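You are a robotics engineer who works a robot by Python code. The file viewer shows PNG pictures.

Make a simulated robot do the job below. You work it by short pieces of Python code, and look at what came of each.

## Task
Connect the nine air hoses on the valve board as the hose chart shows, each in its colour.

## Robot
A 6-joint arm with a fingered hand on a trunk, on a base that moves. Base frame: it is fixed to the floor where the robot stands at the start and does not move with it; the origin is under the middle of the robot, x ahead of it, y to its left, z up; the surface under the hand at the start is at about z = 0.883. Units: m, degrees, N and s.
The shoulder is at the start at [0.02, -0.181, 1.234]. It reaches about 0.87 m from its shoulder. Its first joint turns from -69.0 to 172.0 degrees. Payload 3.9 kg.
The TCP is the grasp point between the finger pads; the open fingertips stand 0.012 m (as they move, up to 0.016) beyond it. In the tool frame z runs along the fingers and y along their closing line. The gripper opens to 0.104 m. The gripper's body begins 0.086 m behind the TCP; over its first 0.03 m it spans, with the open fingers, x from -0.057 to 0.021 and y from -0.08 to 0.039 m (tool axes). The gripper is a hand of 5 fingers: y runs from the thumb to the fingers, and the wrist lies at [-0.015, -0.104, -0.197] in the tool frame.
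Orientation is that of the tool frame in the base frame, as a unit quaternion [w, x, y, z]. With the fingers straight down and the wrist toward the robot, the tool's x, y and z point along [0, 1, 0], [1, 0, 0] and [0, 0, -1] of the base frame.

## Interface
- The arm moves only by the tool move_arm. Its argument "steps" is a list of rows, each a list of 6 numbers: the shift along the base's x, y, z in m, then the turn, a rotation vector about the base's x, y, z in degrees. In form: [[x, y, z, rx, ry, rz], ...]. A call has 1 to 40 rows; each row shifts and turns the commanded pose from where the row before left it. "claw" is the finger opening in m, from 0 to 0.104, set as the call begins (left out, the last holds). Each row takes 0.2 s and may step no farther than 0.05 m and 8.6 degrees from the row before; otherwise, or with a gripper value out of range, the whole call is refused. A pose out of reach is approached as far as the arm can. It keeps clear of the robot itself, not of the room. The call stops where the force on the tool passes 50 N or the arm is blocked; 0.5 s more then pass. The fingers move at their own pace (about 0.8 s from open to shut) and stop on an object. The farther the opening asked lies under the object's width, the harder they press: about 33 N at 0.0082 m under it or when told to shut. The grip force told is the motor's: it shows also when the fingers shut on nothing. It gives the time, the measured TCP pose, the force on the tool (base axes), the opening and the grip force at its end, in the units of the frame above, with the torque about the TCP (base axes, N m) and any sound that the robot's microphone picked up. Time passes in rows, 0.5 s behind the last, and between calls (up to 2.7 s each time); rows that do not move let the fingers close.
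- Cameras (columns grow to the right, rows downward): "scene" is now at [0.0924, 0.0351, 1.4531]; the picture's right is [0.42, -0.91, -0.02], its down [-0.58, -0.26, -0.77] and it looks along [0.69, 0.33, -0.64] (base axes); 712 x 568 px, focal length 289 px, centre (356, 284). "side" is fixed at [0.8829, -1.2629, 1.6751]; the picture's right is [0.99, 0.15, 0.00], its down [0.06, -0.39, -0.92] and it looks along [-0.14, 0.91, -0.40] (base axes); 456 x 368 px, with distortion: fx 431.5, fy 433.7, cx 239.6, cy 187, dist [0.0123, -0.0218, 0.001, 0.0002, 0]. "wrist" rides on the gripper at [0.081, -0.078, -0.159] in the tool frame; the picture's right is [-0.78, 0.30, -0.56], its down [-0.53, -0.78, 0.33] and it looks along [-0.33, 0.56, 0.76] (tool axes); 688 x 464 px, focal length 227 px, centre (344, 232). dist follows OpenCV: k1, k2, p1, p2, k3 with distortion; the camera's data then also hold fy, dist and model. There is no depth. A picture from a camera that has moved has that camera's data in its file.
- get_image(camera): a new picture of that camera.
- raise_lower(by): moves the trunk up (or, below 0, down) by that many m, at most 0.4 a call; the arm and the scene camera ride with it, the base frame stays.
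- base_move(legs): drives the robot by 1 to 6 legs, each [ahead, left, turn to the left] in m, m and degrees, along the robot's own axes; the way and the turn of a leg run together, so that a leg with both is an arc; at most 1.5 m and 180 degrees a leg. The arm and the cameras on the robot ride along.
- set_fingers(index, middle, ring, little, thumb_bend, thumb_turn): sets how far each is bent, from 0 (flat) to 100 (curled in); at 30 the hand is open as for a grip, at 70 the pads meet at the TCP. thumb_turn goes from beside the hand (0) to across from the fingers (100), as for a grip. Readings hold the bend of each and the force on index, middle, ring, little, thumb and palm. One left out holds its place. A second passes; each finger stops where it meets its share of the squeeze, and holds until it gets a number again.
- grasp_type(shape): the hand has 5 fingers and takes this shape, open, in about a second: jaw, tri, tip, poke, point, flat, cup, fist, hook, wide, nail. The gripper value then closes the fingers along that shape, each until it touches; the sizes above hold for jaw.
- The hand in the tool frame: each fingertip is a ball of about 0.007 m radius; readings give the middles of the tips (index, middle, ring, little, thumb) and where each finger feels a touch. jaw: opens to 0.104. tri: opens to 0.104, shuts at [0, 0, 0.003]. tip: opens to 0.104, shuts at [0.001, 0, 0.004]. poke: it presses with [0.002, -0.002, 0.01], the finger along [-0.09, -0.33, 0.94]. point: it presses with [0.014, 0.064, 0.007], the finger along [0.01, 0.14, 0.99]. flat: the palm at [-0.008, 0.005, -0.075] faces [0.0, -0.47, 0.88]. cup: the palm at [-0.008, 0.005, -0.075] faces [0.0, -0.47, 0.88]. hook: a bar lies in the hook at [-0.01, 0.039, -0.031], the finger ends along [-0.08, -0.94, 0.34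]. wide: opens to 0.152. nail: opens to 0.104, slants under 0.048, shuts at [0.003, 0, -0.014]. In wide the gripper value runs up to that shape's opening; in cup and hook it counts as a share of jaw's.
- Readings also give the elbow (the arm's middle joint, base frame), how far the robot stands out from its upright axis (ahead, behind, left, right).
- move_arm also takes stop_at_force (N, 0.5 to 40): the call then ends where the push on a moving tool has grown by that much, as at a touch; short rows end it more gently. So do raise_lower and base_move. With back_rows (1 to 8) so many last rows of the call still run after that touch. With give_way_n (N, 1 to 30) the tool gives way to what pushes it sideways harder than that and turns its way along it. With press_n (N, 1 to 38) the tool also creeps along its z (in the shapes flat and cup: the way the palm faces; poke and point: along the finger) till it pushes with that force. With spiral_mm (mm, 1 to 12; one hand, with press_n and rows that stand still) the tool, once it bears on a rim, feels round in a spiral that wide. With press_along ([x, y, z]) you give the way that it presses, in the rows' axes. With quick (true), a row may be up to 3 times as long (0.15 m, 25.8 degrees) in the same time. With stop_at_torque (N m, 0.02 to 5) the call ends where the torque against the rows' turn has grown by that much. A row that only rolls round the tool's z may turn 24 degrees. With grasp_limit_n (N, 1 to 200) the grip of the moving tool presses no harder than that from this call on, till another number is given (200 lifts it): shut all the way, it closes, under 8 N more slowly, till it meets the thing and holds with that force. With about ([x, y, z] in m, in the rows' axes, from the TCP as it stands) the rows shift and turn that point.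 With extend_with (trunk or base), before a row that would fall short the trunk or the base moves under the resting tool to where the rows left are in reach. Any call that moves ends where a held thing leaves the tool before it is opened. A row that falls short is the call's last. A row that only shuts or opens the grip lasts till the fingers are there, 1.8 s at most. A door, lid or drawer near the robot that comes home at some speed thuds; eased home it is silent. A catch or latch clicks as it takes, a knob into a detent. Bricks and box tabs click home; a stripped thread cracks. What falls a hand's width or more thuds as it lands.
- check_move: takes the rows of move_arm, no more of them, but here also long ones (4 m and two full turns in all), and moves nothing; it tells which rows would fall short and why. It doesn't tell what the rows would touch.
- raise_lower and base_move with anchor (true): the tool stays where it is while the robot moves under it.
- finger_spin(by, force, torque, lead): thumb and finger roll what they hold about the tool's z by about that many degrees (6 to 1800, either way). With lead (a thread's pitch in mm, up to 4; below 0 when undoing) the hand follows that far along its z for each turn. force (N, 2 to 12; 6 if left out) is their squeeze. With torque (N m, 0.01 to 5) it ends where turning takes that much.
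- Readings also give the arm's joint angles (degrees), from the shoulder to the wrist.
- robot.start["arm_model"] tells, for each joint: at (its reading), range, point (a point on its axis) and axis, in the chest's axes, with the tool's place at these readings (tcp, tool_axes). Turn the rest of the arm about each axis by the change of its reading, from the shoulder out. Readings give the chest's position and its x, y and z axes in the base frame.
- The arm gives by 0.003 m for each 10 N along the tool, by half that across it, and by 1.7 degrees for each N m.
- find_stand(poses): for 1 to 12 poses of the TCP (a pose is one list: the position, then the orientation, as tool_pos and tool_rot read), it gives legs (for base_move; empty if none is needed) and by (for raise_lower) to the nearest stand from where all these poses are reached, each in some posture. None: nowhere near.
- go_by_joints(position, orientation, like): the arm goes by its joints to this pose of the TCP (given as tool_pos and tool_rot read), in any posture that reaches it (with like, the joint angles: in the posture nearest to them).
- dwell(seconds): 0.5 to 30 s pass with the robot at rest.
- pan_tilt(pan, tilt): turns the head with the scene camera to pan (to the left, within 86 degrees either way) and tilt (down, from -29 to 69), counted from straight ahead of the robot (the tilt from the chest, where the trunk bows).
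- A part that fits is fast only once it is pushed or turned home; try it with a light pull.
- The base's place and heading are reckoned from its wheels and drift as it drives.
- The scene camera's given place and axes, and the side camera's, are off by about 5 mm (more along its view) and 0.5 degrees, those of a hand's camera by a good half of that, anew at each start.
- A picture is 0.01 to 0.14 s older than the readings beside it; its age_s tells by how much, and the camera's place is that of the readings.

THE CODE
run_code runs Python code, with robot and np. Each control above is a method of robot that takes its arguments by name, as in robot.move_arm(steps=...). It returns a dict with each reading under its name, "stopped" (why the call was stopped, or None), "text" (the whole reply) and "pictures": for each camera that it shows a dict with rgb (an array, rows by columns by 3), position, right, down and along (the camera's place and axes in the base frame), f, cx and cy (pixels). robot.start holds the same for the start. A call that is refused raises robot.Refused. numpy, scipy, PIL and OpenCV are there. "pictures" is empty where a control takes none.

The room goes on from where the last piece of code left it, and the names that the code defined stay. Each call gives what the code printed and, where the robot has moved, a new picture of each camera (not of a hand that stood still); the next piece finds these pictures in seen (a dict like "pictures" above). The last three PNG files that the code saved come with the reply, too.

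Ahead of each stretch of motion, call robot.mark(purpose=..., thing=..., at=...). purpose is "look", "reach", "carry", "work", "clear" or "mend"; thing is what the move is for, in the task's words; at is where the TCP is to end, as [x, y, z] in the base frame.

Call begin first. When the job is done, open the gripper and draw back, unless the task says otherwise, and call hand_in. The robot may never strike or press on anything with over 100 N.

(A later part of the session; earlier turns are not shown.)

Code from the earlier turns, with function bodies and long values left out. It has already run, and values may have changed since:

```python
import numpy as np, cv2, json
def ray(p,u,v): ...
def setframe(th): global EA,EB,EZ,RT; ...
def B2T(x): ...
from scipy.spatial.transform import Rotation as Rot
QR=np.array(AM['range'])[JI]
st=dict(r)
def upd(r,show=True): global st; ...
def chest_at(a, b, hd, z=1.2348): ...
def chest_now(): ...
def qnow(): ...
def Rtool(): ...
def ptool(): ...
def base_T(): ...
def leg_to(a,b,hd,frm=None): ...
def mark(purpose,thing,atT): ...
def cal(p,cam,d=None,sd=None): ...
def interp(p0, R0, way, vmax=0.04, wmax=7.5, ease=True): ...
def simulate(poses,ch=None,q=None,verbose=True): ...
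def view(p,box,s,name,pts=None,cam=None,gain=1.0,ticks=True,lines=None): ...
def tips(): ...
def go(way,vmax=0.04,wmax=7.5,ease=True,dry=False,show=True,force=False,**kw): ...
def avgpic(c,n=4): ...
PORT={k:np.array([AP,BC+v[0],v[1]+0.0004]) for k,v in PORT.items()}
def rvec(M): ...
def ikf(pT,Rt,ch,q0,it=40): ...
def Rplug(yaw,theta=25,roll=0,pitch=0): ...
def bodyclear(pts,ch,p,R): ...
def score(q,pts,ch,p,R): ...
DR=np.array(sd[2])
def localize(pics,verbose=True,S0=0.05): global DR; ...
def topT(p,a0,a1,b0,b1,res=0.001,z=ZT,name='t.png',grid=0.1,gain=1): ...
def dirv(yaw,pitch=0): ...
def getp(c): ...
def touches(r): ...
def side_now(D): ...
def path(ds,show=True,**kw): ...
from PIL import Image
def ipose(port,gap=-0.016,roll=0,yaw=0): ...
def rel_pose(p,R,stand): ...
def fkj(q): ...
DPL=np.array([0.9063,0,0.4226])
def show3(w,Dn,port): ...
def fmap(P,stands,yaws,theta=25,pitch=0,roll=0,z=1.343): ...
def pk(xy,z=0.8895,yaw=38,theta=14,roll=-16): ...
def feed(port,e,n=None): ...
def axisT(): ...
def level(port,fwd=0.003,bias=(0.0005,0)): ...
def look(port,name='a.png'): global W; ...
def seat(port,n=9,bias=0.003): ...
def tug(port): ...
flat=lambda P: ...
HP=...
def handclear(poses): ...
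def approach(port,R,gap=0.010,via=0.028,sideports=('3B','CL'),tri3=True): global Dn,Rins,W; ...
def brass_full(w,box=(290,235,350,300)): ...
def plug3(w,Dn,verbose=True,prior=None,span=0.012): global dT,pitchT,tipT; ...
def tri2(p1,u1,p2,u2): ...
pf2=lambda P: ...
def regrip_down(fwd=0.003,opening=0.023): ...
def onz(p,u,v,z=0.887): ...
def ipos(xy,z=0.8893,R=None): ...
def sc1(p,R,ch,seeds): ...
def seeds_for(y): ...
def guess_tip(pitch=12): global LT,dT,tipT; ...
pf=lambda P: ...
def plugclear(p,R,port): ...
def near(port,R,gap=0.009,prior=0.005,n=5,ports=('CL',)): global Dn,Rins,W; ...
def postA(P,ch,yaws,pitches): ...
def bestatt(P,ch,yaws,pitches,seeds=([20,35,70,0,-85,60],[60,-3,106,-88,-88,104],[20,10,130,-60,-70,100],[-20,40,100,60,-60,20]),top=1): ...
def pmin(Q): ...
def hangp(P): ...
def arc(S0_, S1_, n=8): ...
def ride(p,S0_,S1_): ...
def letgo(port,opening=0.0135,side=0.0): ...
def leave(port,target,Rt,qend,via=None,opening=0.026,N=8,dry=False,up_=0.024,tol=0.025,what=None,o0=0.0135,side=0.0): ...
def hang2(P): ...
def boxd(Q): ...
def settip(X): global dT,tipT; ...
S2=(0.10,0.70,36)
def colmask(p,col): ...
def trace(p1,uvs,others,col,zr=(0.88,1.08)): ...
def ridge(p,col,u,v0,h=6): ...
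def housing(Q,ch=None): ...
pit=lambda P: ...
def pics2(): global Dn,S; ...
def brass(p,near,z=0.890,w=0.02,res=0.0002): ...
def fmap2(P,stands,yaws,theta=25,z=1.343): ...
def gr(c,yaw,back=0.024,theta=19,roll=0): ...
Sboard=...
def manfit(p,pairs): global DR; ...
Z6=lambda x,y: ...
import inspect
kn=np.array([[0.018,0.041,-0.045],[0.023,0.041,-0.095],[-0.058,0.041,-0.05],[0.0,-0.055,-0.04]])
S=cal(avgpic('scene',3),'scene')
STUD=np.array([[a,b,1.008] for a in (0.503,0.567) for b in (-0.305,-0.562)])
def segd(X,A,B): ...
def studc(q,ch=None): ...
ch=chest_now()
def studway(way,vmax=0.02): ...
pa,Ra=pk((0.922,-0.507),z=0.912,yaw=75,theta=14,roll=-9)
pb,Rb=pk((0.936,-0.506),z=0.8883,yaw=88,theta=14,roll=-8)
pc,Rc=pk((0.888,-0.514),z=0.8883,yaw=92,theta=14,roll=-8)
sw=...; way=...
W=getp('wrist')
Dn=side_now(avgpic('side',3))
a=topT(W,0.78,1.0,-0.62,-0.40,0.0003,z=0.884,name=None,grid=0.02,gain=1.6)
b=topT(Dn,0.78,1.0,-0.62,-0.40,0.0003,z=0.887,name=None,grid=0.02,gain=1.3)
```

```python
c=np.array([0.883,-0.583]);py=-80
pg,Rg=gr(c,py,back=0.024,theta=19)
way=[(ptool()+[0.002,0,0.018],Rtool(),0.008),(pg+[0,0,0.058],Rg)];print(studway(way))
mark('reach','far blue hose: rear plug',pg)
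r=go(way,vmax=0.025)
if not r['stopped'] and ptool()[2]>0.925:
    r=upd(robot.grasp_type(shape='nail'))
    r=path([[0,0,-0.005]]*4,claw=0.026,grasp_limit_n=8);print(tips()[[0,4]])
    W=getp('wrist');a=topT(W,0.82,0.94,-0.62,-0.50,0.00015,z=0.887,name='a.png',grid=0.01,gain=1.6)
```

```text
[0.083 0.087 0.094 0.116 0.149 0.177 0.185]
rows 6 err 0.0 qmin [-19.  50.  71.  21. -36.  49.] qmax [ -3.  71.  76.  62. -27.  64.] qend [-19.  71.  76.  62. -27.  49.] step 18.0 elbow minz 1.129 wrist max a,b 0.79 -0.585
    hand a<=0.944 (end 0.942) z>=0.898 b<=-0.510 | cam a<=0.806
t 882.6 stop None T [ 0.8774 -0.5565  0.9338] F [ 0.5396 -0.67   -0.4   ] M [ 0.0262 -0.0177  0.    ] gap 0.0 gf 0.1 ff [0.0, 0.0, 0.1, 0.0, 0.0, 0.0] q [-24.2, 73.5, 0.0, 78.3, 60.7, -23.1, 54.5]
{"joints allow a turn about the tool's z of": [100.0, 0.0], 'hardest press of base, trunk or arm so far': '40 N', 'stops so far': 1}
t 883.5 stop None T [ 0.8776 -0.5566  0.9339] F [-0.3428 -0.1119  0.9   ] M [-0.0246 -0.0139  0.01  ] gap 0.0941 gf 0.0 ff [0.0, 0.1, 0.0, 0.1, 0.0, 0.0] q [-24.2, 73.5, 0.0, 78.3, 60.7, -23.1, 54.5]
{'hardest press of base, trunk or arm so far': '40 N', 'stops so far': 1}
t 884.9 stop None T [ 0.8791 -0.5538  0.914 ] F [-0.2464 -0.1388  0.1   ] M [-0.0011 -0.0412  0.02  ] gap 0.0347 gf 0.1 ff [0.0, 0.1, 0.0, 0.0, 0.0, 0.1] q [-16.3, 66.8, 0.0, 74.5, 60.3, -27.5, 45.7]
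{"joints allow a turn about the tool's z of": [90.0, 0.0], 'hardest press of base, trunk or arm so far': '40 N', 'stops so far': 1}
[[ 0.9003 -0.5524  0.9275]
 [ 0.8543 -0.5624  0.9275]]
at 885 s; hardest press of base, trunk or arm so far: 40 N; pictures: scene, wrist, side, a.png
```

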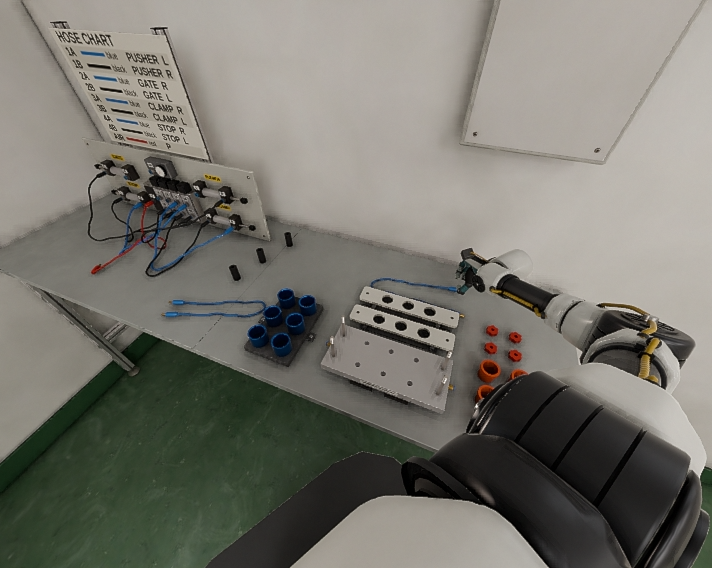

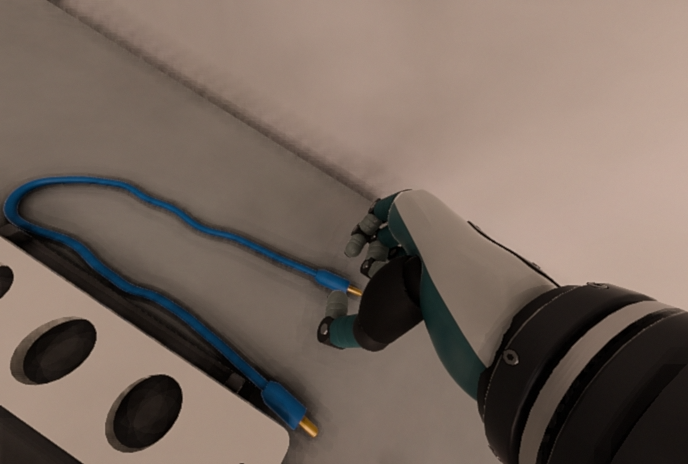

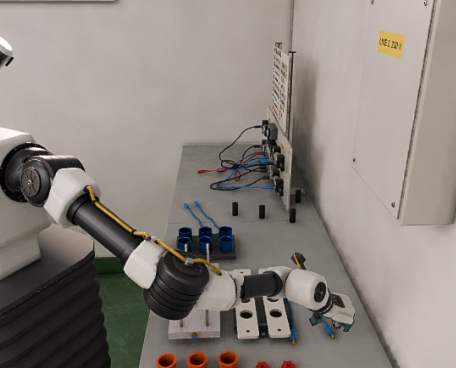

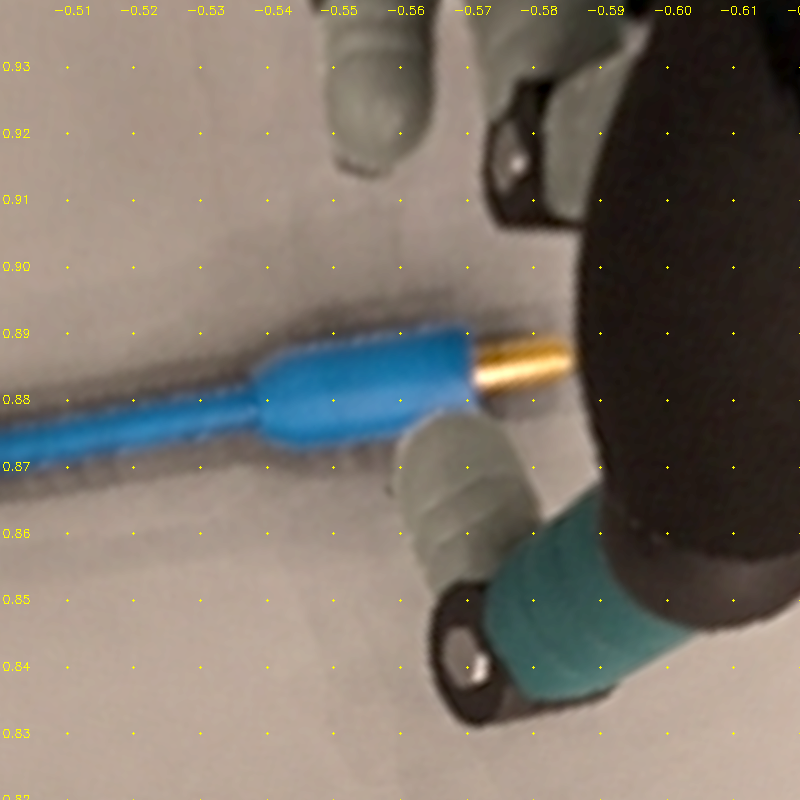

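```python
c=np.array([0.8855,-0.5785]);py=-81
pg,Rg=gr(c,py,back=0.023,theta=19)
mark('reach','far blue hose: rear plug',pg)
r=go([(pg+[0,0,0.018],Rg,0.005),(pg+[0,0,0.004],Rg)],vmax=0.012,show=False);print(r['stopped'],r['finger_gap'],tips()[[0,4]].round(4))
W0=getp('wrist')
if not r['stopped']:
    r=path([[0,0,-0.0015]]*7,stop_at_force=3.5,show=False);print('down',r['stopped'],tips()[[0,4]].round(4),r['finger forces'])
    if tips()[[0,4],2].max()<0.8905:
        r=path([[0,0,0]]*6,claw=0,grasp_limit_n=8,press_n=3.5,press_along=[0,0,-1]);print(tips()[[0,4]],touches(r))
W1=getp('wrist')
Image.fromarray(np.hstack([view(w,(270,220,380,320),7,None,gain=2.2) for w in (W0,W1)])).save('a.png')
```

```text
None 0.0257 [[ 0.9037 -0.5561  0.8911]
 [ 0.8629 -0.5635  0.8915]]
down stopped in row 6: the force on the tool changed by as much as was asked; the commanded pose now lies on the row's line, as far along as the tool got [[ 0.9038 -0.5554  0.8896]
 [ 0.863  -0.5628  0.8901]] [0.1, 0.1, 0.0, 0.0, 2.1, 0.1]
t 891.9 stop None T [ 0.8822 -0.5567  0.8725] F [-0.1657  0.1501  3.5   ] M [-0.0374  0.052   0.05  ] gap 0.0086 gf 8.5 ff [9.4, 0.0, 0.1, 0.0, 9.0, 0.0] q [-5.8, 57.8, 0.0, 65.5, 59.4, -30.9, 34.2]
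{'mean force': [-0.63, 0.06, 3.79], 'touch': [[0.0027, 0.007, -0.0138], None, None, None, [0.0016, -0.0085, -0.0128]], "joints allow a turn about the tool's z of": [80.0, 0.0], 'hardest press of base, trunk or arm so far': '40 N', 'stops so far': 1}
[[ 0.8923 -0.5569  0.8865]
 [ 0.8696 -0.5613  0.8889]] [[0.8894, -0.5575, 0.8864], None, None, None, [0.8742, -0.5607, 0.8851]]
at 892 s; hardest press of base, trunk or arm so far: 40 N; pictures: scene, wrist, side, a.png
```

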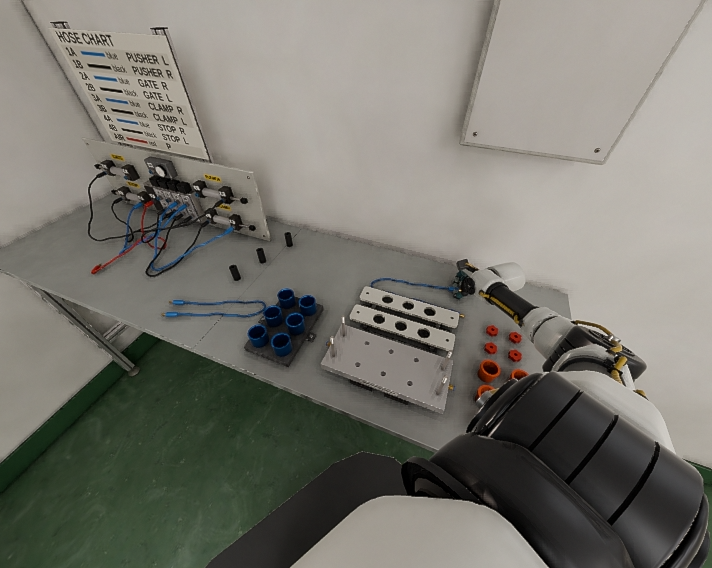

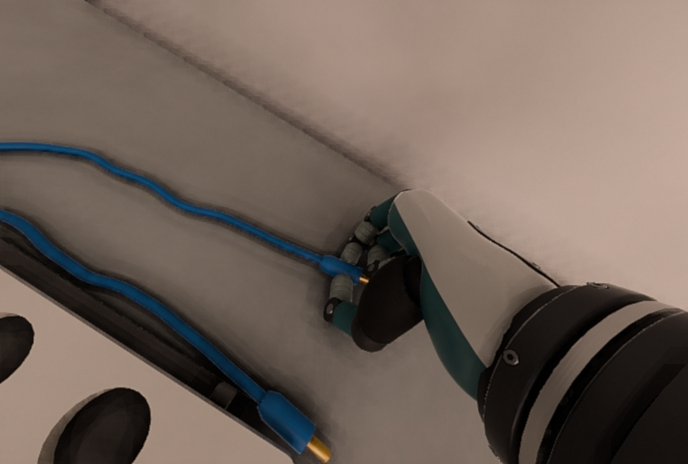

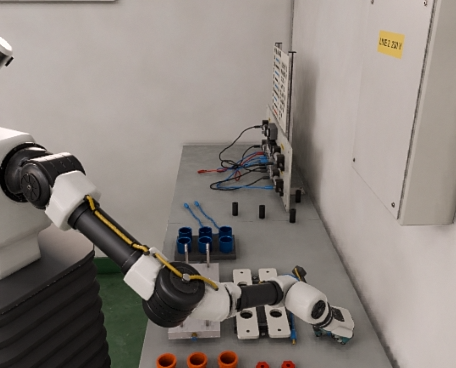

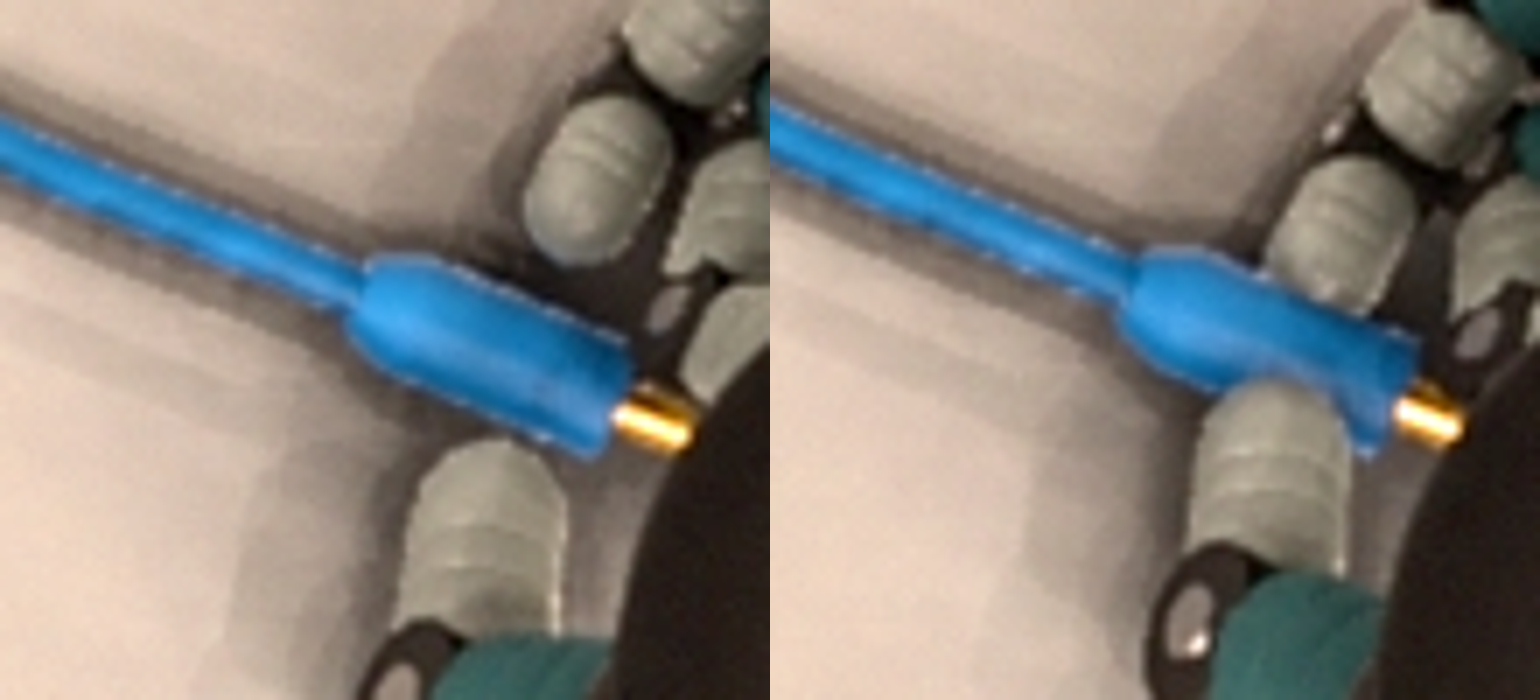

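```python
ch2=chest_at(*S2,1.343)
yaws=list(range(-15,211,15))
def fm(P,ch,yaws,theta=25):
    row=[]
    for y in yaws:
        R=Rplug(y,theta=theta);s,q=sc1(np.array(P),R,ch,list(seeds_for(y))[:2]+[[10,55,90,80,-75,-20-(y-155)*0.8]])
        row.append('   .' if q is None else '%4d'%min(s,88-q[1]))
    return ''.join(row)
for stn in (S2,(0.08,0.66,28)):
    ch_=chest_at(*stn,1.343);print(stn);print(' '*14+''.join('%4d'%y for y in yaws))
    for P in ((0.55,0.93),(0.55,0.85),(0.48,0.85),(0.62,0.88),(0.55,0.78),(0.48,0.72),(0.55,0.60),(0.56,0.49),(0.50,0.47),(0.52,0.40),(0.50,0.33)):
        print('%-14s'%(P,)+fm(list(P)+[0.875],ch_,yaws))
topT(Sboard,0.38,0.92,0.1,1.05,0.0007,z=0.885,name='a.png',grid=0.05,gain=1.3);
```

```text
(0.1, 0.7, 36)
               -15   0  15  30  45  60  75  90 105 120 135 150 165 180 195 210
(0.55, 0.93)     .   .   .   .   .   .   .   . -15 -15 -15 -15  -2  14  17  12
(0.55, 0.85)     .   .   .   .   .   .   . -15 -15 -15   5  19  24  19  10   4
(0.48, 0.85)     .   .   .   .   .   .   .   . -15 -15 -15  -6   3   3   0   .
(0.62, 0.88)   -22 -12 -15 -15 -15 -15 -15 -15 -15  -3  12  26  31  24   5   .
(0.55, 0.78)   -15   .   .   .   . -15 -15 -15   1  29  32  38  29  19   9   .
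(0.48, 0.72)     .   .   .   .   .   . -15 -15  12  17  19  23  28  27  12   .
(0.55, 0.6)    -15 -15 -15  -4  17  23  23  23  14   8  10  23  30  35  18   3
(0.56, 0.49)     6  16  27  25  17   7   .   .   .   .   .   3  14  23  21   8
(0.5, 0.47)      7  19  21  15   5   .   .   .   .   .   .   .   .   7  17  23
(0.52, 0.4)      8  12  10   .   .   .   .   .   .   .   .   .   1   9  16  21
(0.5, 0.33)      .   .   .   .   .   .   .   .   .   .   .   .   0   8  12  15
(0.08, 0.66, 28)
               -15   0  15  30  45  60  75  90 105 120 135 150 165 180 195 210
(0.55, 0.93)     .   .   .   .   .   .   .   .   . -15 -15  -7  11  12   .   .
(0.55, 0.85)     .   .   .   .   .   .   .   . -15 -15 -15 -15   1  18  17   .
(0.48, 0.85)     .   .   .   .   .   .   .   .   .   . -15 -15 -15 -15  -1   5
(0.62, 0.88)     .   .   .   .   .   .   . -15 -15 -15   0  19  18   .   .   .
(0.55, 0.78)     .   .   .   .   .   .   . -15 -15 -15  -4   5  12  16   9   6
(0.48, 0.72)     .   .   .   .   .   .   . -15 -15 -10  13  25  22  12   2   .
(0.55, 0.6)    -15 -15 -15 -15 -15  -9  21  26  27  31  36  43  29  15   3   .
(0.56, 0.49)    -3   0  10  29  29  28  29  20  14  17  27  33  33  17   4   .
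(0.5, 0.47)    -10  -6   5  25  23  22  16   9  -4  -8   7  18  27  29  13   .
(0.52, 0.4)     11  22  28  26  17   7   .   .   .   .   3  14  23  26  11   .
(0.5, 0.33)     14  24  18   5   .   .   .   .   .   .   .   8  16  23  14   3
at 892 s; hardest press of base, trunk or arm so far: 40 N; pictures: a.png
```

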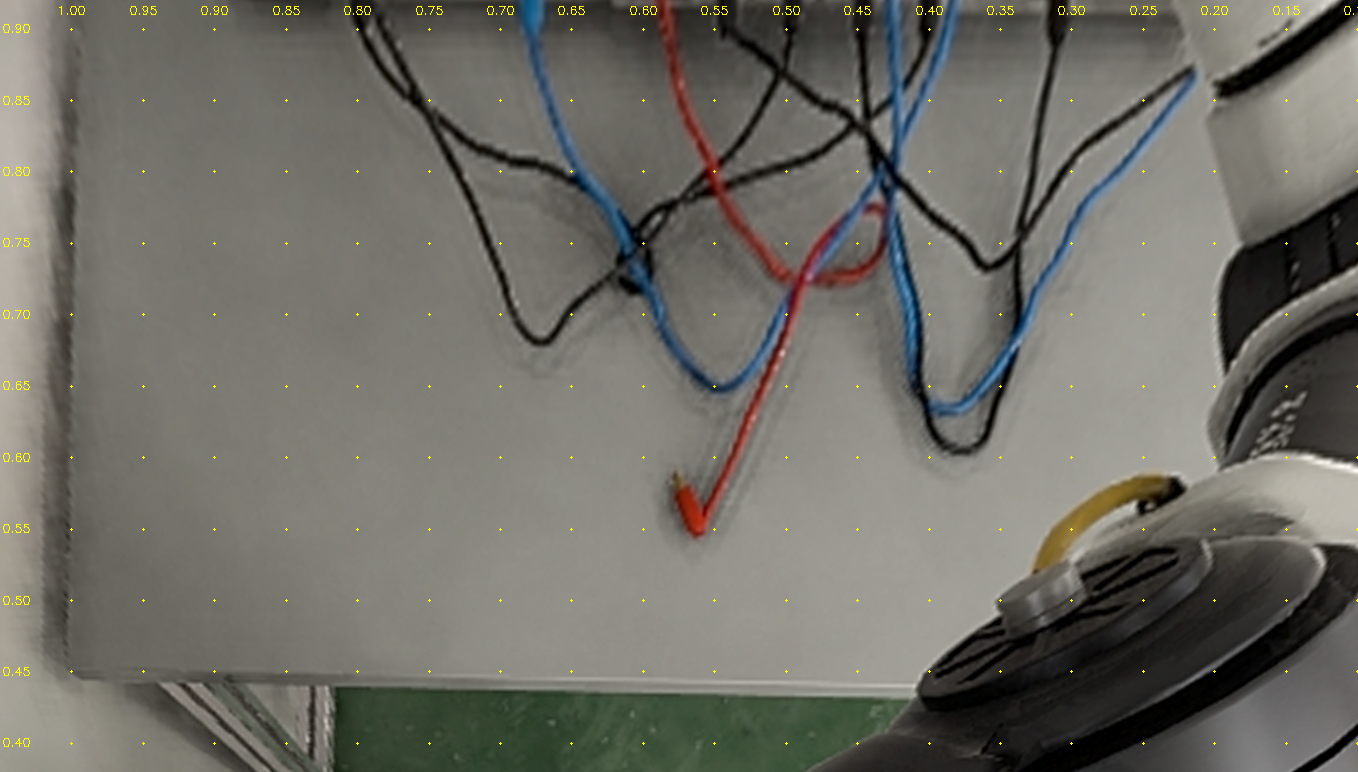

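```python
from scipy.optimize import least_squares
print(DPL)
def fkT(q,ch):
    p,R,pts,axs=fkj(q);cp,C=ch;return C@p+cp,C@R,pts@C.T+cp
def marg6(q):
    m=np.minimum(q-QR[:,0],QR[:,1]-q);m[2]=min(q[2]-20,144-q[2]);m[1]=min(m[1],88-q[1]);return np.r_[m,-q[4]-10]
def jopt(Pk,q0,qe=None,ch=None,tail=None,wt=10,wp=600,mg=24,extra=None,Rend=None,init=None):
    # Pk: TCP point for each knot; tail: wanted direction of the plug axis (+DPL) per knot or None
    ch=ch or chest_now();N=len(Pk);q0=np.array(q0,float)
    Qi=np.linspace(q0,q0 if qe is None else np.array(qe,float),N+1)[1:] if init is None else np.array(init,float)
    def res(x):
        Q=np.vstack([q0,x.reshape(N,6)]);out=[(np.diff(Q,axis=0)*0.10).ravel(),(np.diff(Q,2,axis=0)*0.25).ravel()]
        for k in range(N):
            q=Q[k+1];p,R,P=fkT(q,ch);w=wp*(4 if k==N-1 else 1)
            out+= [(p-Pk[k])*w,np.clip(mg-marg6(q),0,None)*0.6,[max(0.045-bodyclear(P,ch,p,R),0)*600]]
            if tail is not None and tail[k] is not None: out.append((R@DPL-tail[k][0])*wt*tail[k][1])
            if extra: out.append(extra(k,q,p,R,P))
        if Rend is not None: out.append(rvec(Rend@R.T)*200)
        return np.concatenate([np.atleast_1d(np.array(o,float)) for o in out])
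    s=least_squares(res,Qi.ravel(),max_nfev=40,diff_step=None,x_scale=10);Q=s.x.reshape(N,6)
    pa,Ra,_=fkT(q0,ch);dp=ptool()-pa;dR=rvec(Rtool()@Ra.T);way=[]
    for k,q in enumerate(Q):
        p,R,P=fkT(q,ch);f=1-(k+1)/N;way.append((p+dp*f,Rot.from_rotvec(dR*f).as_matrix()@R))
    return way,Q
def rep(way,Q,ch=None):
    ch=ch or chest_now()
    for (p,R,*_),q in zip(way,Q):
        d=R@DPL;_,_,P=fkT(q,ch)
        print(p.round(3),'axis yaw,pitch',np.degrees([np.arctan2(d[1],d[0]),np.arcsin(d[2])]).round(),'z',R[:,2].round(2),q.round(),'m',round(marg6(q).min()),'body',round(bodyclear(P,ch,p,R),3),'stud',round(studc(q,ch),2),'hand a',round((p+HP@R.T)[:,0].max(),3))
ch=chest_now();cp,C=ch
pHi=np.array([0.52,0.83,1.57]);pRel,_=rel_pose(pHi,np.eye(3),S2);print(pRel)
p0=ptool()
Pk=[p0+[0,0.005,0.04],(0.87,-0.51,0.99),(0.855,-0.45,1.07),(0.84,-0.38,1.16),(0.82,-0.31,1.26),(0.80,-0.25,1.36),(0.78,-0.2,1.46),(0.74,-0.18,1.54),(0.66,-0.18,1.57),(0.56,-0.2,1.575),pRel]
Pk=np.array(Pk,float)
tl=[(dirv(100,0),2),(dirv(100,-8),1),(dirv(100,-20),1),(dirv(100,-35),1),(dirv(100,-50),0.7),(dirv(100,-65),0.7)]+[(dirv(100,-90),0.7)]*5
def ex(k,q,p,R,P):
    bd=min(np.linalg.norm(np.maximum([0.93-x[0],x[1]+0.43,1.305-x[2]],0)) for x in (P[4],P[5],2*P[4]-P[5]))
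    return [max(0.12-bd,0)*600,max(max(P[4,0],P[5,0],(2*P[4]-P[5])[0])-0.88,0)*600,max(0.05-studc(q,ch),0)*600]
way,Q=jopt(Pk,qnow(),[60,40,98,125,-60,-90],tail=tl,extra=ex);rep(way,Q);print(boxd(Q))
```

```text
[0.9063 0.     0.4226]
[ 0.4551 -0.2347  1.57  ]
[ 0.882 -0.552  0.911] axis yaw,pitch [97. -9.] z [-0.19  0.26 -0.95] [  0.  61.  67.  58. -49.  39.] m 27 body 0.305 stud 0.14 hand a 0.951
[ 0.871 -0.51   0.988] axis yaw,pitch [104. -16.] z [-0.23  0.12 -0.97] [  8.  63.  77.  53. -67.  40.] m 25 body 0.313 stud 0.14 hand a 0.94
[ 0.856 -0.45   1.068] axis yaw,pitch [114. -23.] z [-0.11 -0.   -0.99] [ 17.  60.  88.  44. -79.  33.] m 28 body 0.303 stud 0.11 hand a 0.92
[ 0.84  -0.38   1.158] axis yaw,pitch [125. -31.] z [ 0.15 -0.02 -0.99] [ 28.  53.  98.  34. -85.  18.] m 30 body 0.279 stud 0.08 hand a 0.899
[ 0.82  -0.31   1.259] axis yaw,pitch [134. -43.] z [ 0.45  0.08 -0.89] [ 40.  44. 103.  29. -85.  -5.] m 30 body 0.254 stud 0.08 hand a 0.861
[ 0.8   -0.25   1.359] axis yaw,pitch [136. -57.] z [ 0.67  0.25 -0.7 ] [ 52.  36. 103.  30. -83. -30.] m 32 body 0.242 stud 0.13 hand a 0.816
[ 0.78  -0.201  1.459] axis yaw,pitch [124. -66.] z [ 0.75  0.46 -0.48] [ 64.  30.  98.  37. -80. -51.] m 35 body 0.252 stud 0.19 hand a 0.783
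[ 0.739 -0.181  1.539] axis yaw,pitch [108. -69.] z [ 0.7   0.64 -0.3 ] [ 73.  29.  96.  48. -80. -64.] m 35 body 0.274 stud 0.23 hand a 0.758
[ 0.66 -0.18  1.57] axis yaw,pitch [104. -72.] z [ 0.53  0.82 -0.23] [ 77.  30. 100.  65. -86. -69.] m 29 body 0.287 stud 0.25 hand a 0.693
[ 0.56  -0.2    1.575] axis yaw,pitch [ 98. -76.] z [ 0.29  0.93 -0.22] [ 78.  32. 108.  85. -91. -69.] m 24 body 0.296 stud 0.25 hand a 0.605
[ 0.455 -0.235  1.57 ] axis yaw,pitch [ 86. -78.] z [ 0.02  0.97 -0.23] [ 79.  34. 115. 104. -92. -68.] m 23 body 0.301 stud 0.26 hand a 0.513
[0.2   0.145 0.141 0.16  0.204 0.236 0.254 0.268 0.285 0.308 0.343]
at 892 s; hardest press of base, trunk or arm so far: 40 N; pictures: none, as the robot has not moved
```

```python
wayL=[(way[0][0],way[0][1],0.012)]+list(way[1:]);QL=Q
mark('carry','far blue hose to the valve board',wayL[-1][0])
r=go(wayL[:5],vmax=0.035);print(st['touch'])
```

```text
rows 17 err 0.0 qmin [ -5.  44.  65.  29. -85.  -5.] qmax [ 40.  63. 104.  60. -33.  41.] qend [ 40.  44. 104.  29. -85.  -5.] step 8.0 elbow minz 1.162 wrist max a,b 0.818 -0.421
    hand a<=0.950 (end 0.861) z>=0.887 b<=-0.259 | cam a<=0.838
t 896.3 stop None T [ 0.8186 -0.3095  1.2578] F [-0.7166  0.4079 -0.4   ] M [0. 0. 0.] gap 0.0083 gf 4.5 ff [3.9, 0.2, 0.1, 0.0, 4.0, 0.1] q [38.8, 44.3, 0.0, 104.7, 29.1, -84.4, -4.3]
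{'touch': [[0.0044, 0.0049, -0.0136], None, None, None, [0.0027, -0.0077, -0.0135]], "joints allow a turn about the tool's z of": [130.0, -70.0], 'hardest press of base, trunk or arm so far': '40 N', 'stops so far': 1}
[[0.0044, 0.0049, -0.0136], None, None, None, [0.0027, -0.0077, -0.0135]]
at 897 s; hardest press of base, trunk or arm so far: 40 N; pictures: scene, wrist, side
```

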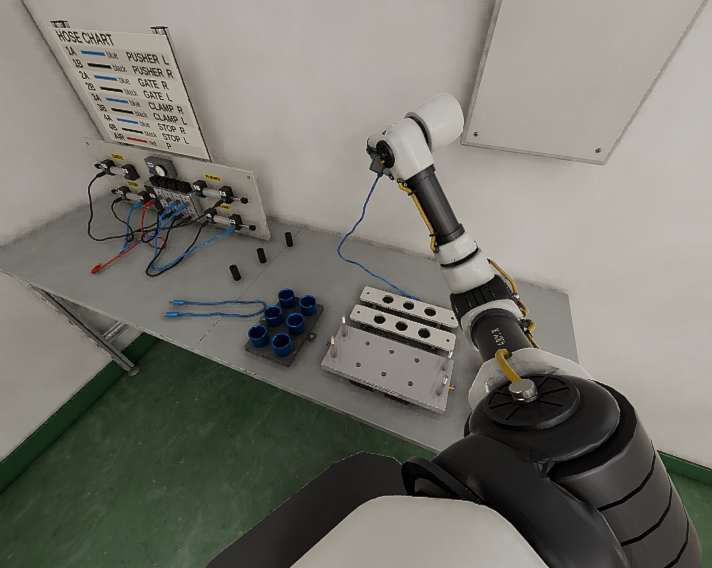

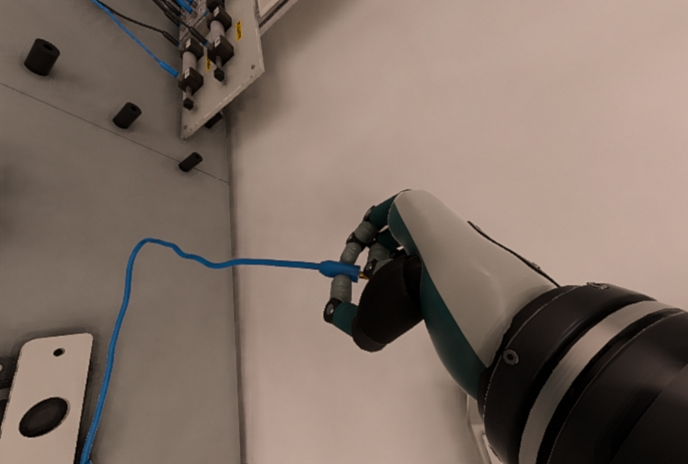

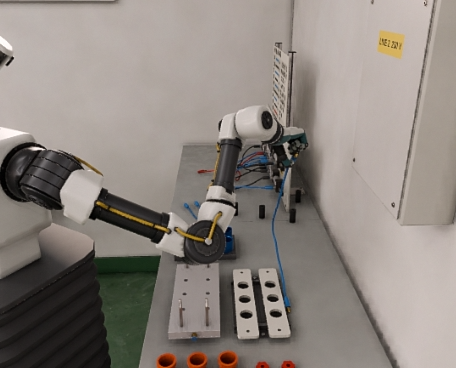

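```python
r=go(wayL[5:8],vmax=0.03,claw=0,grasp_limit_n=8);print(st['touch'])
S=getp('scene');Dn=side_now(avgpic('side',2))
Image.fromarray(np.hstack([view(S,(200,0,480,360),2.5,None),view(Dn,(200,0,380,360),2.5,None)])).save('a.png')
```

```text
rows 13 err 0.0 qmin [ 40.  29.  96.  29. -84. -64.] qmax [ 73.  44. 105.  49. -80.  -6.] qend [ 73.  29.  96.  49. -80. -64.] step 6.0 elbow minz 1.175 wrist max a,b 0.69 -0.386
    hand a<=0.855 (end 0.758) z>=1.262 b<=-0.162 | cam a<=0.648
t 899.7 stop None T [ 0.7393 -0.18    1.5378] F [ 0.2464  0.1388 -0.4   ] M [-0.0166  0.015   0.    ] gap 0.0084 gf 3.6 ff [3.6, 0.1, 0.0, 0.0, 3.8, 0.1] q [73.2, 28.9, 0.0, 96.7, 48.5, -80.7, -63.9]
{'touch': [[0.003, 0.0054, -0.0145], None, None, None, [0.0031, -0.0084, -0.0141]], "joints allow a turn about the tool's z of": [220.0, -50.0], 'hardest press of base, trunk or arm so far': '40 N', 'stops so far': 1}
[[0.003, 0.0054, -0.0145], None, None, None, [0.0031, -0.0084, -0.0141]]
at 902 s; hardest press of base, trunk or arm so far: 40 N; pictures: scene, wrist, side, a.png
```

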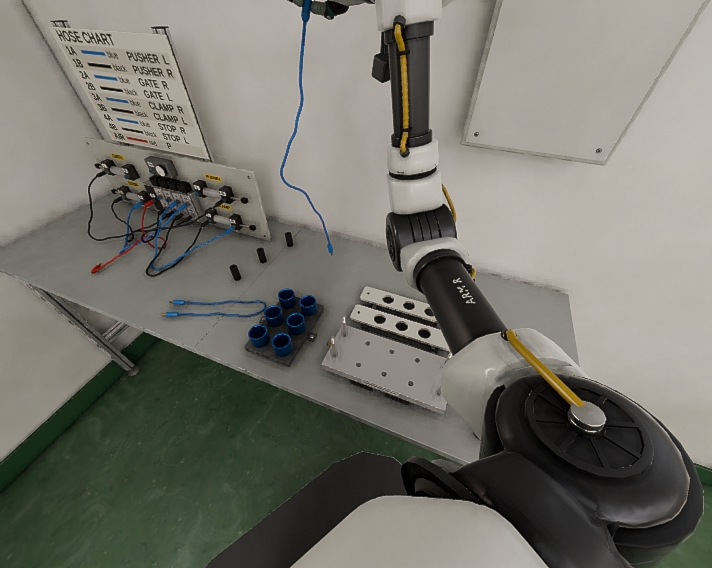

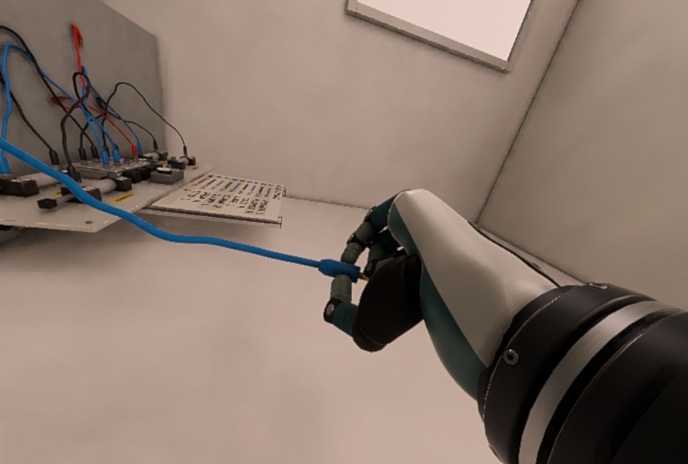

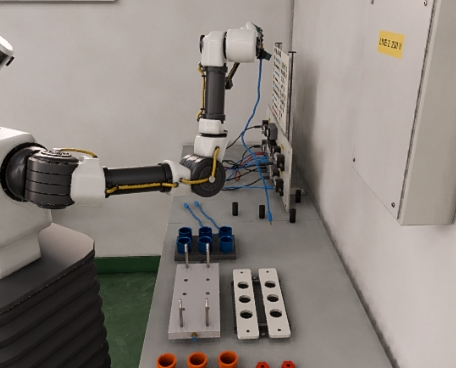

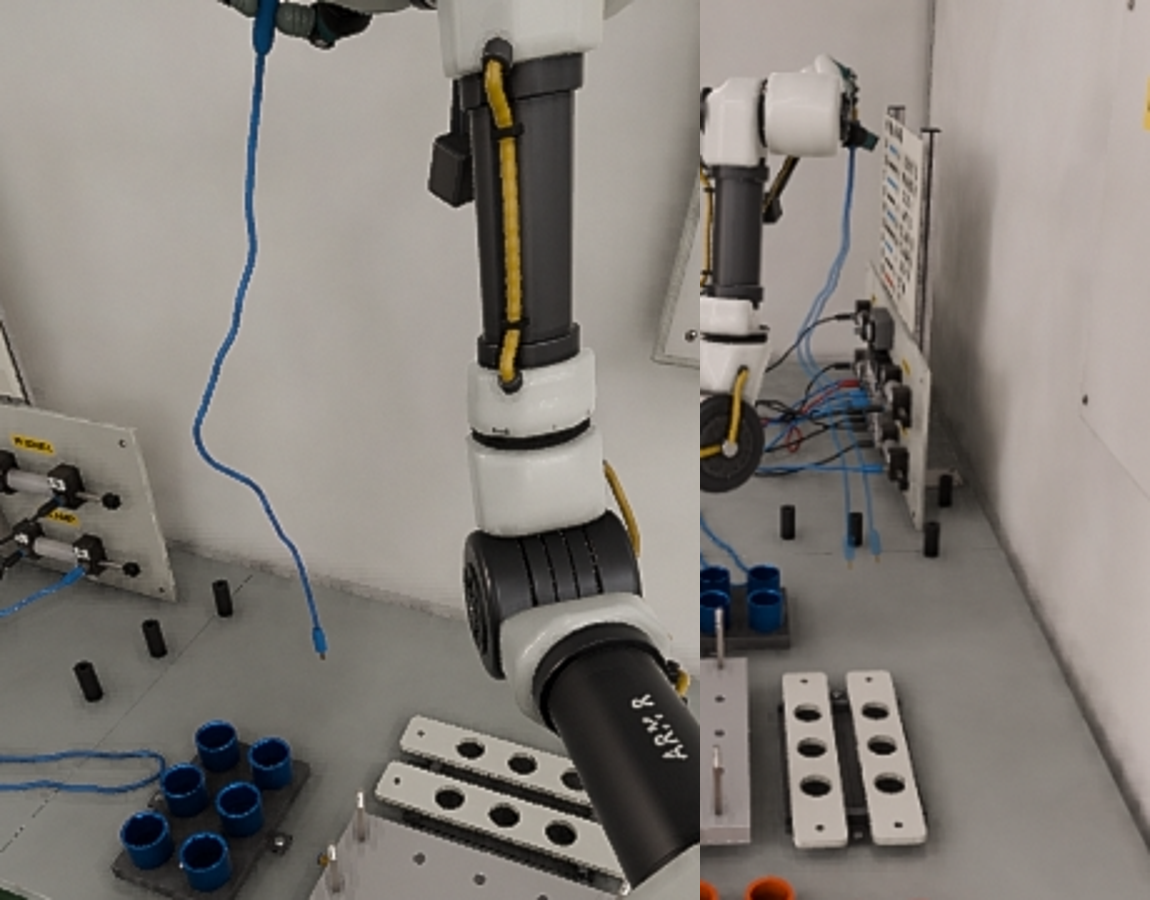

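```python
S=getp('scene');Dn=side_now(avgpic('side',1))
def bluelow(p,box):
    a=p['rgb'][box[1]:box[3],box[0]:box[2]].astype(float);m=(a[...,2]-a[...,0])>35;yy,xx=np.nonzero(m);k=yy.argmax();return box[0]+xx[yy>=yy[k]-1].mean()+.5,box[1]+yy[k]+.5
u1=bluelow(S,(315,200,360,280));u2=bluelow(Dn,(255,200,285,250));print(u1,u2,tri2(S,u1,Dn,u2))
cands=[S2,(0.08,0.66,28),(0.10,0.66,30),(0.10,0.68,33),(0.11,0.64,30),(0.11,0.66,34)]
for s_ in cands:
    ch_=chest_at(*s_,1.343);row=[]
    for port in ('2A','1A','GR','PL','AIR'):
        p,R=ipose(port,gap=-0.016);s,q=sc1(p,R,ch_,list(seeds_for(0))[:2]);p2,R2=ipose(port,gap=0.013);s2,q2=sc1(p2,R2,ch_,list(seeds_for(0))[:2])
        row.append((port,round(s),round(s2)))
    print(s_,row)
    print('    ',fm([0.515,0.39,0.875],ch_,[-15,0,15,30,165,180,195,210]),' | ',fm([0.53,0.77,0.875],ch_,[105,120,135,150,165,180]))
```

```text
(np.float64(330.7857142857143), np.float64(258.5)) (np.float64(265.27777777777777), np.float64(222.5)) (array([ 0.7558, -0.1849,  1.0058]), np.float64(0.007293689787508107))
(0.1, 0.7, 36) [('2A', 21, 17), ('1A', 21, 17), ('GR', 16, 12), ('PL', 23, 21), ('AIR', 8, 4)]
        5   9   6   .   .   8  14  20  |    -1  25  28  33  32  20
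(0.08, 0.66, 28) [('2A', 23, 26), ('1A', 16, 26), ('GR', -99, 10), ('PL', 27, 22), ('AIR', 18, 13)]
       11  22  27  24  21  27  12   0  |   -15 -15  -5   6  10  14
(0.1, 0.66, 30) [('2A', 26, 21), ('1A', 26, 21), ('GR', 9, 17), ('PL', 22, 17), ('AIR', 13, 9)]
       10  22  24  17  12  21  21   7  |   -15 -15  -3   9  13  12
(0.1, 0.68, 33) [('2A', 23, 19), ('1A', 24, 19), ('GR', 19, 15), ('PL', 21, 17), ('AIR', 11, 6)]
       10  22  17   6   5  14  21  15  |   -15   1  24  35  26  16
(0.11, 0.64, 30) [('2A', 24, 20), ('1A', 25, 20), ('GR', 8, 16), ('PL', 19, 14), ('AIR', 12, 8)]
       10  22  23  20  11  21  23   9  |   -15 -15 -15  -5   0   1
(0.11, 0.66, 34) [('2A', 21, 17), ('1A', 21, 17), ('GR', 18, 13), ('PL', 18, 14), ('AIR', 9, 4)]
        8  21  19   9   0  10  18  19  |   -15 -13  11  25  26  16
at 906 s; hardest press of base, trunk or arm so far: 40 N; pictures: none, as the robot has not moved
```

```python
S3=(0.10,0.68,33);pHi=np.array([0.53,0.82,1.57]);pRel,_=rel_pose(pHi,np.eye(3),S3);print(pRel)
ch=chest_now();cp,C=ch;p0=ptool()
Pk=np.array([p0+(pRel-p0)*s+[0,0,0.012*np.sin(np.pi*s)+0.02*(1-s)*(s>0)] for s in (0.25,0.5,0.75,1.0)])
way,Q=jopt(Pk,qnow(),[79,34,115,104,-92,-68],tail=[(dirv(100,-90),0.7)]*4,extra=ex);rep(way,Q)
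Smid=(0.07,0.46,38)
ride(pRel,base_T(),Smid)
```

```text
[ 0.4457 -0.2037  1.57  ]
[ 0.668 -0.185  1.567] axis yaw,pitch [108. -72.] z [ 0.58  0.78 -0.26] [ 76.  30. 102.  61. -86. -65.] m 29 body 0.285 stud 0.24 hand a 0.697
[ 0.594 -0.191  1.575] axis yaw,pitch [107. -75.] z [ 0.42  0.87 -0.24] [ 77.  30. 108.  74. -90. -65.] m 25 body 0.29 stud 0.25 hand a 0.633
[ 0.52  -0.197  1.575] axis yaw,pitch [107. -77.] z [ 0.24  0.94 -0.24] [ 78.  30. 112.  85. -92. -64.] m 23 body 0.29 stud 0.25 hand a 0.566
[ 0.446 -0.204  1.57 ] axis yaw,pitch [114. -78.] z [ 0.03  0.97 -0.25] [ 78.  27. 115.  96. -91. -63.] m 24 body 0.285 stud 0.25 hand a 0.508
[ 0.09 -0.38 54.26] [ 0.436 -0.099  1.57 ]
[ 0.07 -0.26 51.94] [0.43  0.007 1.57 ]
[ 0.06 -0.14 49.62] [0.429 0.113 1.57 ]
[ 0.05 -0.02 47.29] [0.432 0.218 1.57 ]
[ 0.05  0.1  44.97] [0.439 0.324 1.57 ]
[ 0.05  0.22 42.65] [0.45  0.429 1.57 ]
[ 0.06  0.34 40.32] [0.466 0.533 1.57 ]
[ 0.07  0.46 38.  ] [0.486 0.637 1.57 ]
at 906 s; hardest press of base, trunk or arm so far: 40 N; pictures: none, as the robot has not moved
```

```python
mark('carry','far blue hose to the valve board',pHi)
r=go(way,vmax=0.03,show=False);print(r['stopped'],ptool(),r['finger forces'])
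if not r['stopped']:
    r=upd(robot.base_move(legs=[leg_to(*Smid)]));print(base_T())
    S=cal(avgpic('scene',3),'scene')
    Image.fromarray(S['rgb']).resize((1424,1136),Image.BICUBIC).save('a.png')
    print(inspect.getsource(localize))
```

```text
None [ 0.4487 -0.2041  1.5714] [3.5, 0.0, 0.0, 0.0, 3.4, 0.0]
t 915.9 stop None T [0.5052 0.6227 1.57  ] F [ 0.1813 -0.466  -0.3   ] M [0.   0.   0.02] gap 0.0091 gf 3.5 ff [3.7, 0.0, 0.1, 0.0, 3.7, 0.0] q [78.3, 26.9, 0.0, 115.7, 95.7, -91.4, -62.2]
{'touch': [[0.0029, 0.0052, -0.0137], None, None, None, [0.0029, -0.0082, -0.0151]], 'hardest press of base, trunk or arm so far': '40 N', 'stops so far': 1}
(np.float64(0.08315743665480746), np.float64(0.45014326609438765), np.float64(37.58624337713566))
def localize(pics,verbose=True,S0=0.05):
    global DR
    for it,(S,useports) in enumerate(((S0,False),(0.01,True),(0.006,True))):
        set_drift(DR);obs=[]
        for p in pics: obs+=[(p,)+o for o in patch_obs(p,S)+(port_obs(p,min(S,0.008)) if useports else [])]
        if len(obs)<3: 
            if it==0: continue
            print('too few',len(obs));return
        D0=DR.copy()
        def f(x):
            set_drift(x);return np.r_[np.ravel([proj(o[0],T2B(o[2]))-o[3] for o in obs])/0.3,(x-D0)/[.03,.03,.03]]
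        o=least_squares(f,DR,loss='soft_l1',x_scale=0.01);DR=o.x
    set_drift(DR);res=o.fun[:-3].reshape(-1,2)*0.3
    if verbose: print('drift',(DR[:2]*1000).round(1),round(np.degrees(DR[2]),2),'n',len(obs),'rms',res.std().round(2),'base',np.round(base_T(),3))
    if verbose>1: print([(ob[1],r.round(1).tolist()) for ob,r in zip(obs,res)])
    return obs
at 918 s; hardest press of base, trunk or arm so far: 40 N; pictures: scene, wrist, side, a.png
```

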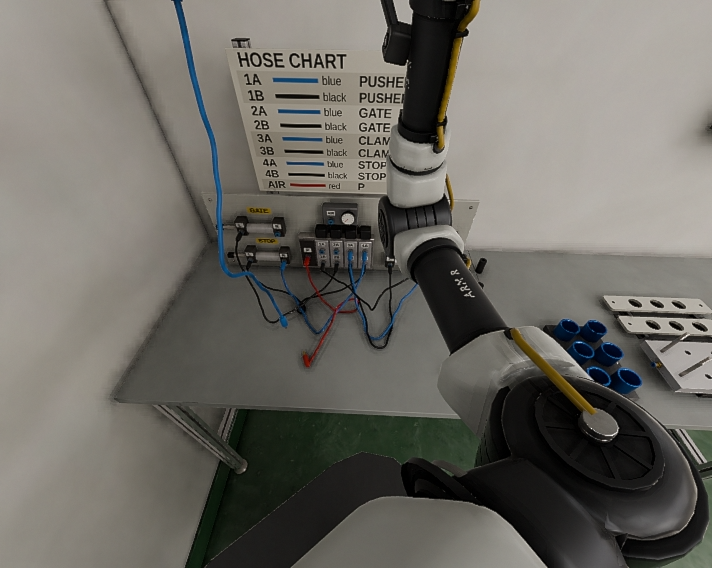

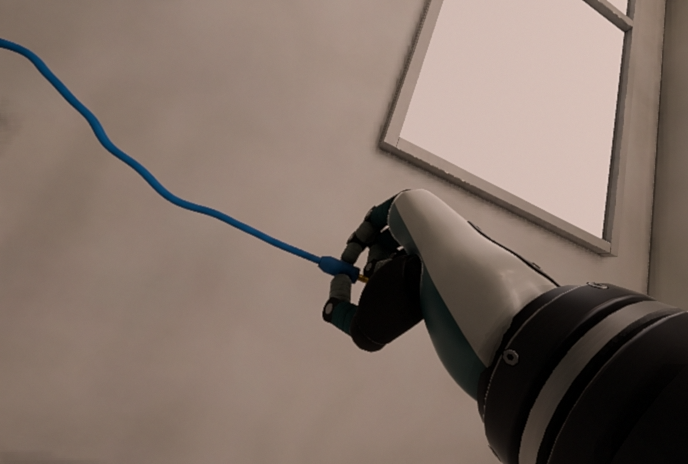

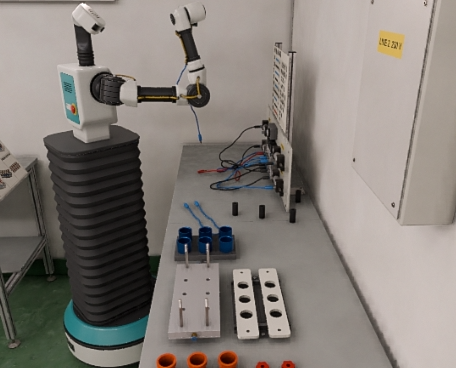

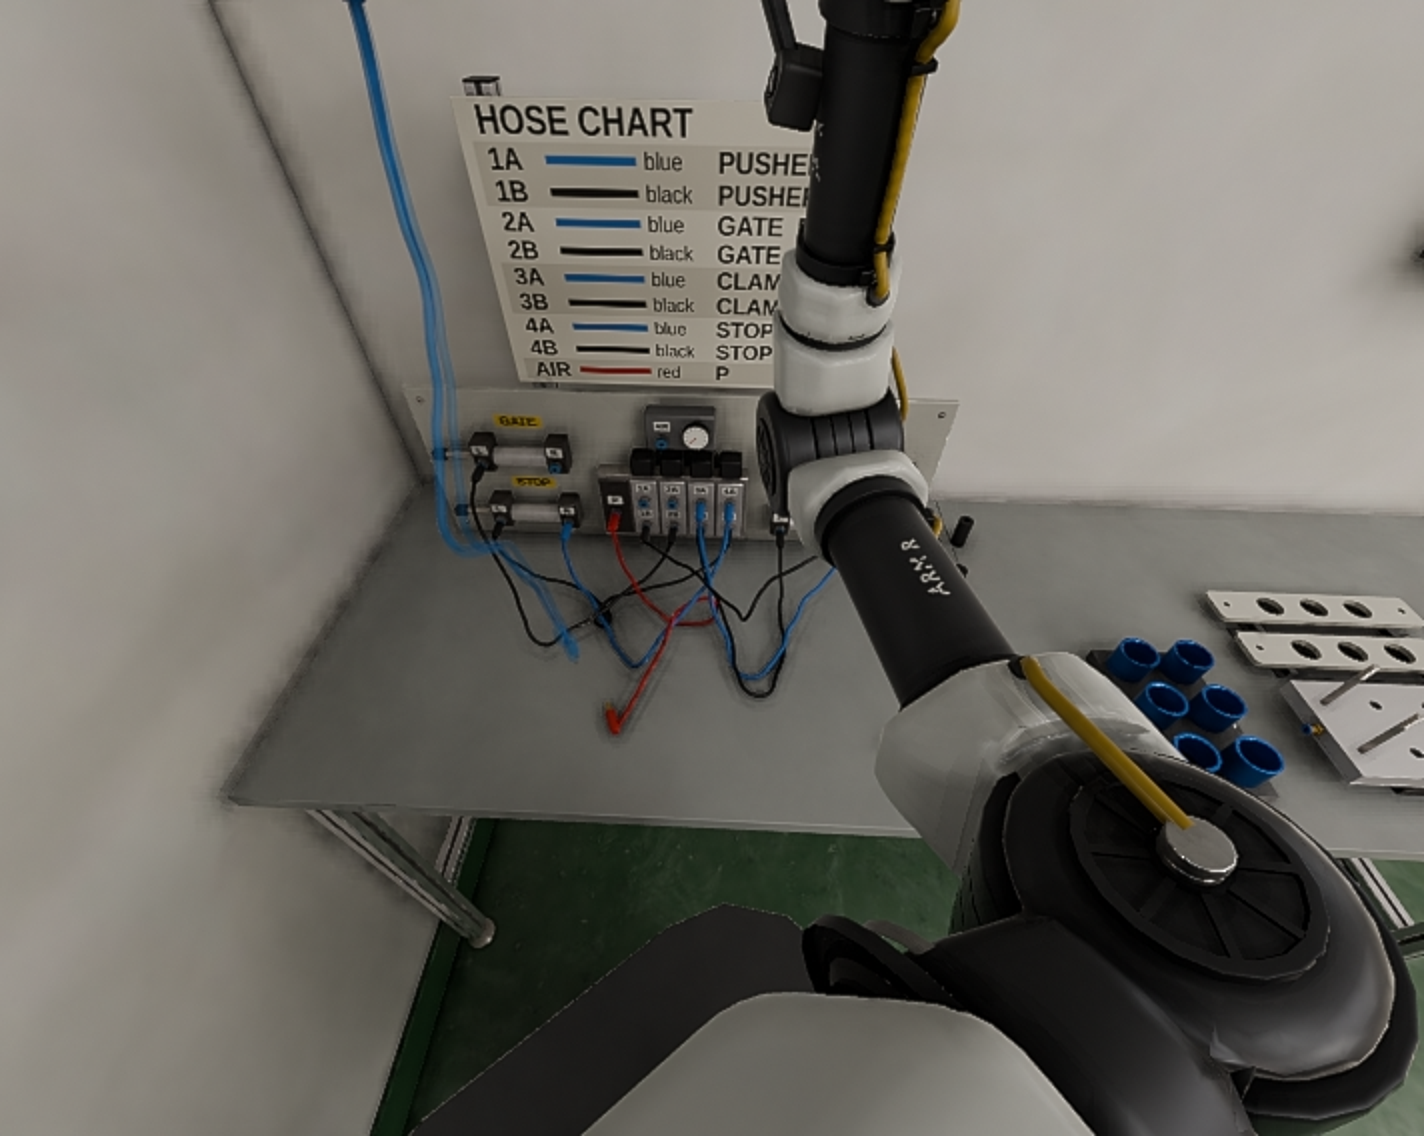

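```python
D_before=DR.copy()
pairs=[(PORT['AIR'],(330.5,222)),(PORT['1A'],(322,251)),(PORT['2A'],(336,251.5)),(PORT['GR'],(277.5,234.5)),(np.array([0.887,0.137,1.148]),(479,200.5)),(np.array([0.887,0.915,1.148]),(201.5,190.5))]
manfit(S,pairs);print(base_T())
localize([S],S0=0.01,verbose=2)
view(S,(190,170,490,320),4.5,'a.png',pts=list(PORT.values()),gain=1.3);
```

```text
[ 0.0091 -0.0146 -0.0451] [ 0.1 -1.3 -0.3 -0.3 -0.1 -0.3  0.3 -1.3 -0.2  1.4  0.2  2.5] [ 0.077  0.447 38.417]
(np.float64(0.0774164679317594), np.float64(0.44706372911476705), np.float64(38.417462272744594))
drift [ 7.5 -5.1] -3.16 n 16 rms 0.1 base [ 0.082  0.456 37.838]
[('patch0', [0.0, 0.0]), ('patch1', [0.0, 0.0]), ('patch2', [0.0, 0.1]), ('patch3', [0.0, 0.1]), ('patch8', [0.0, 0.1]), ('patch9', [-0.0, 0.0]), ('patch10', [-0.0, 0.1]), ('patch11', [-0.0, 0.1]), ('patch12', [-0.0, 0.1]), ('patch13', [-0.0, -0.3]), ('patch15', [0.1, 0.0]), ('patch18', [-0.1, 0.0]), ('1A', [0.0, -0.1]), ('2A', [-0.1, -0.0]), ('AIR', [-0.0, -0.3]), ('GR', [-0.0, 0.2])]
at 918 s; hardest press of base, trunk or arm so far: 40 N; pictures: a.png
```

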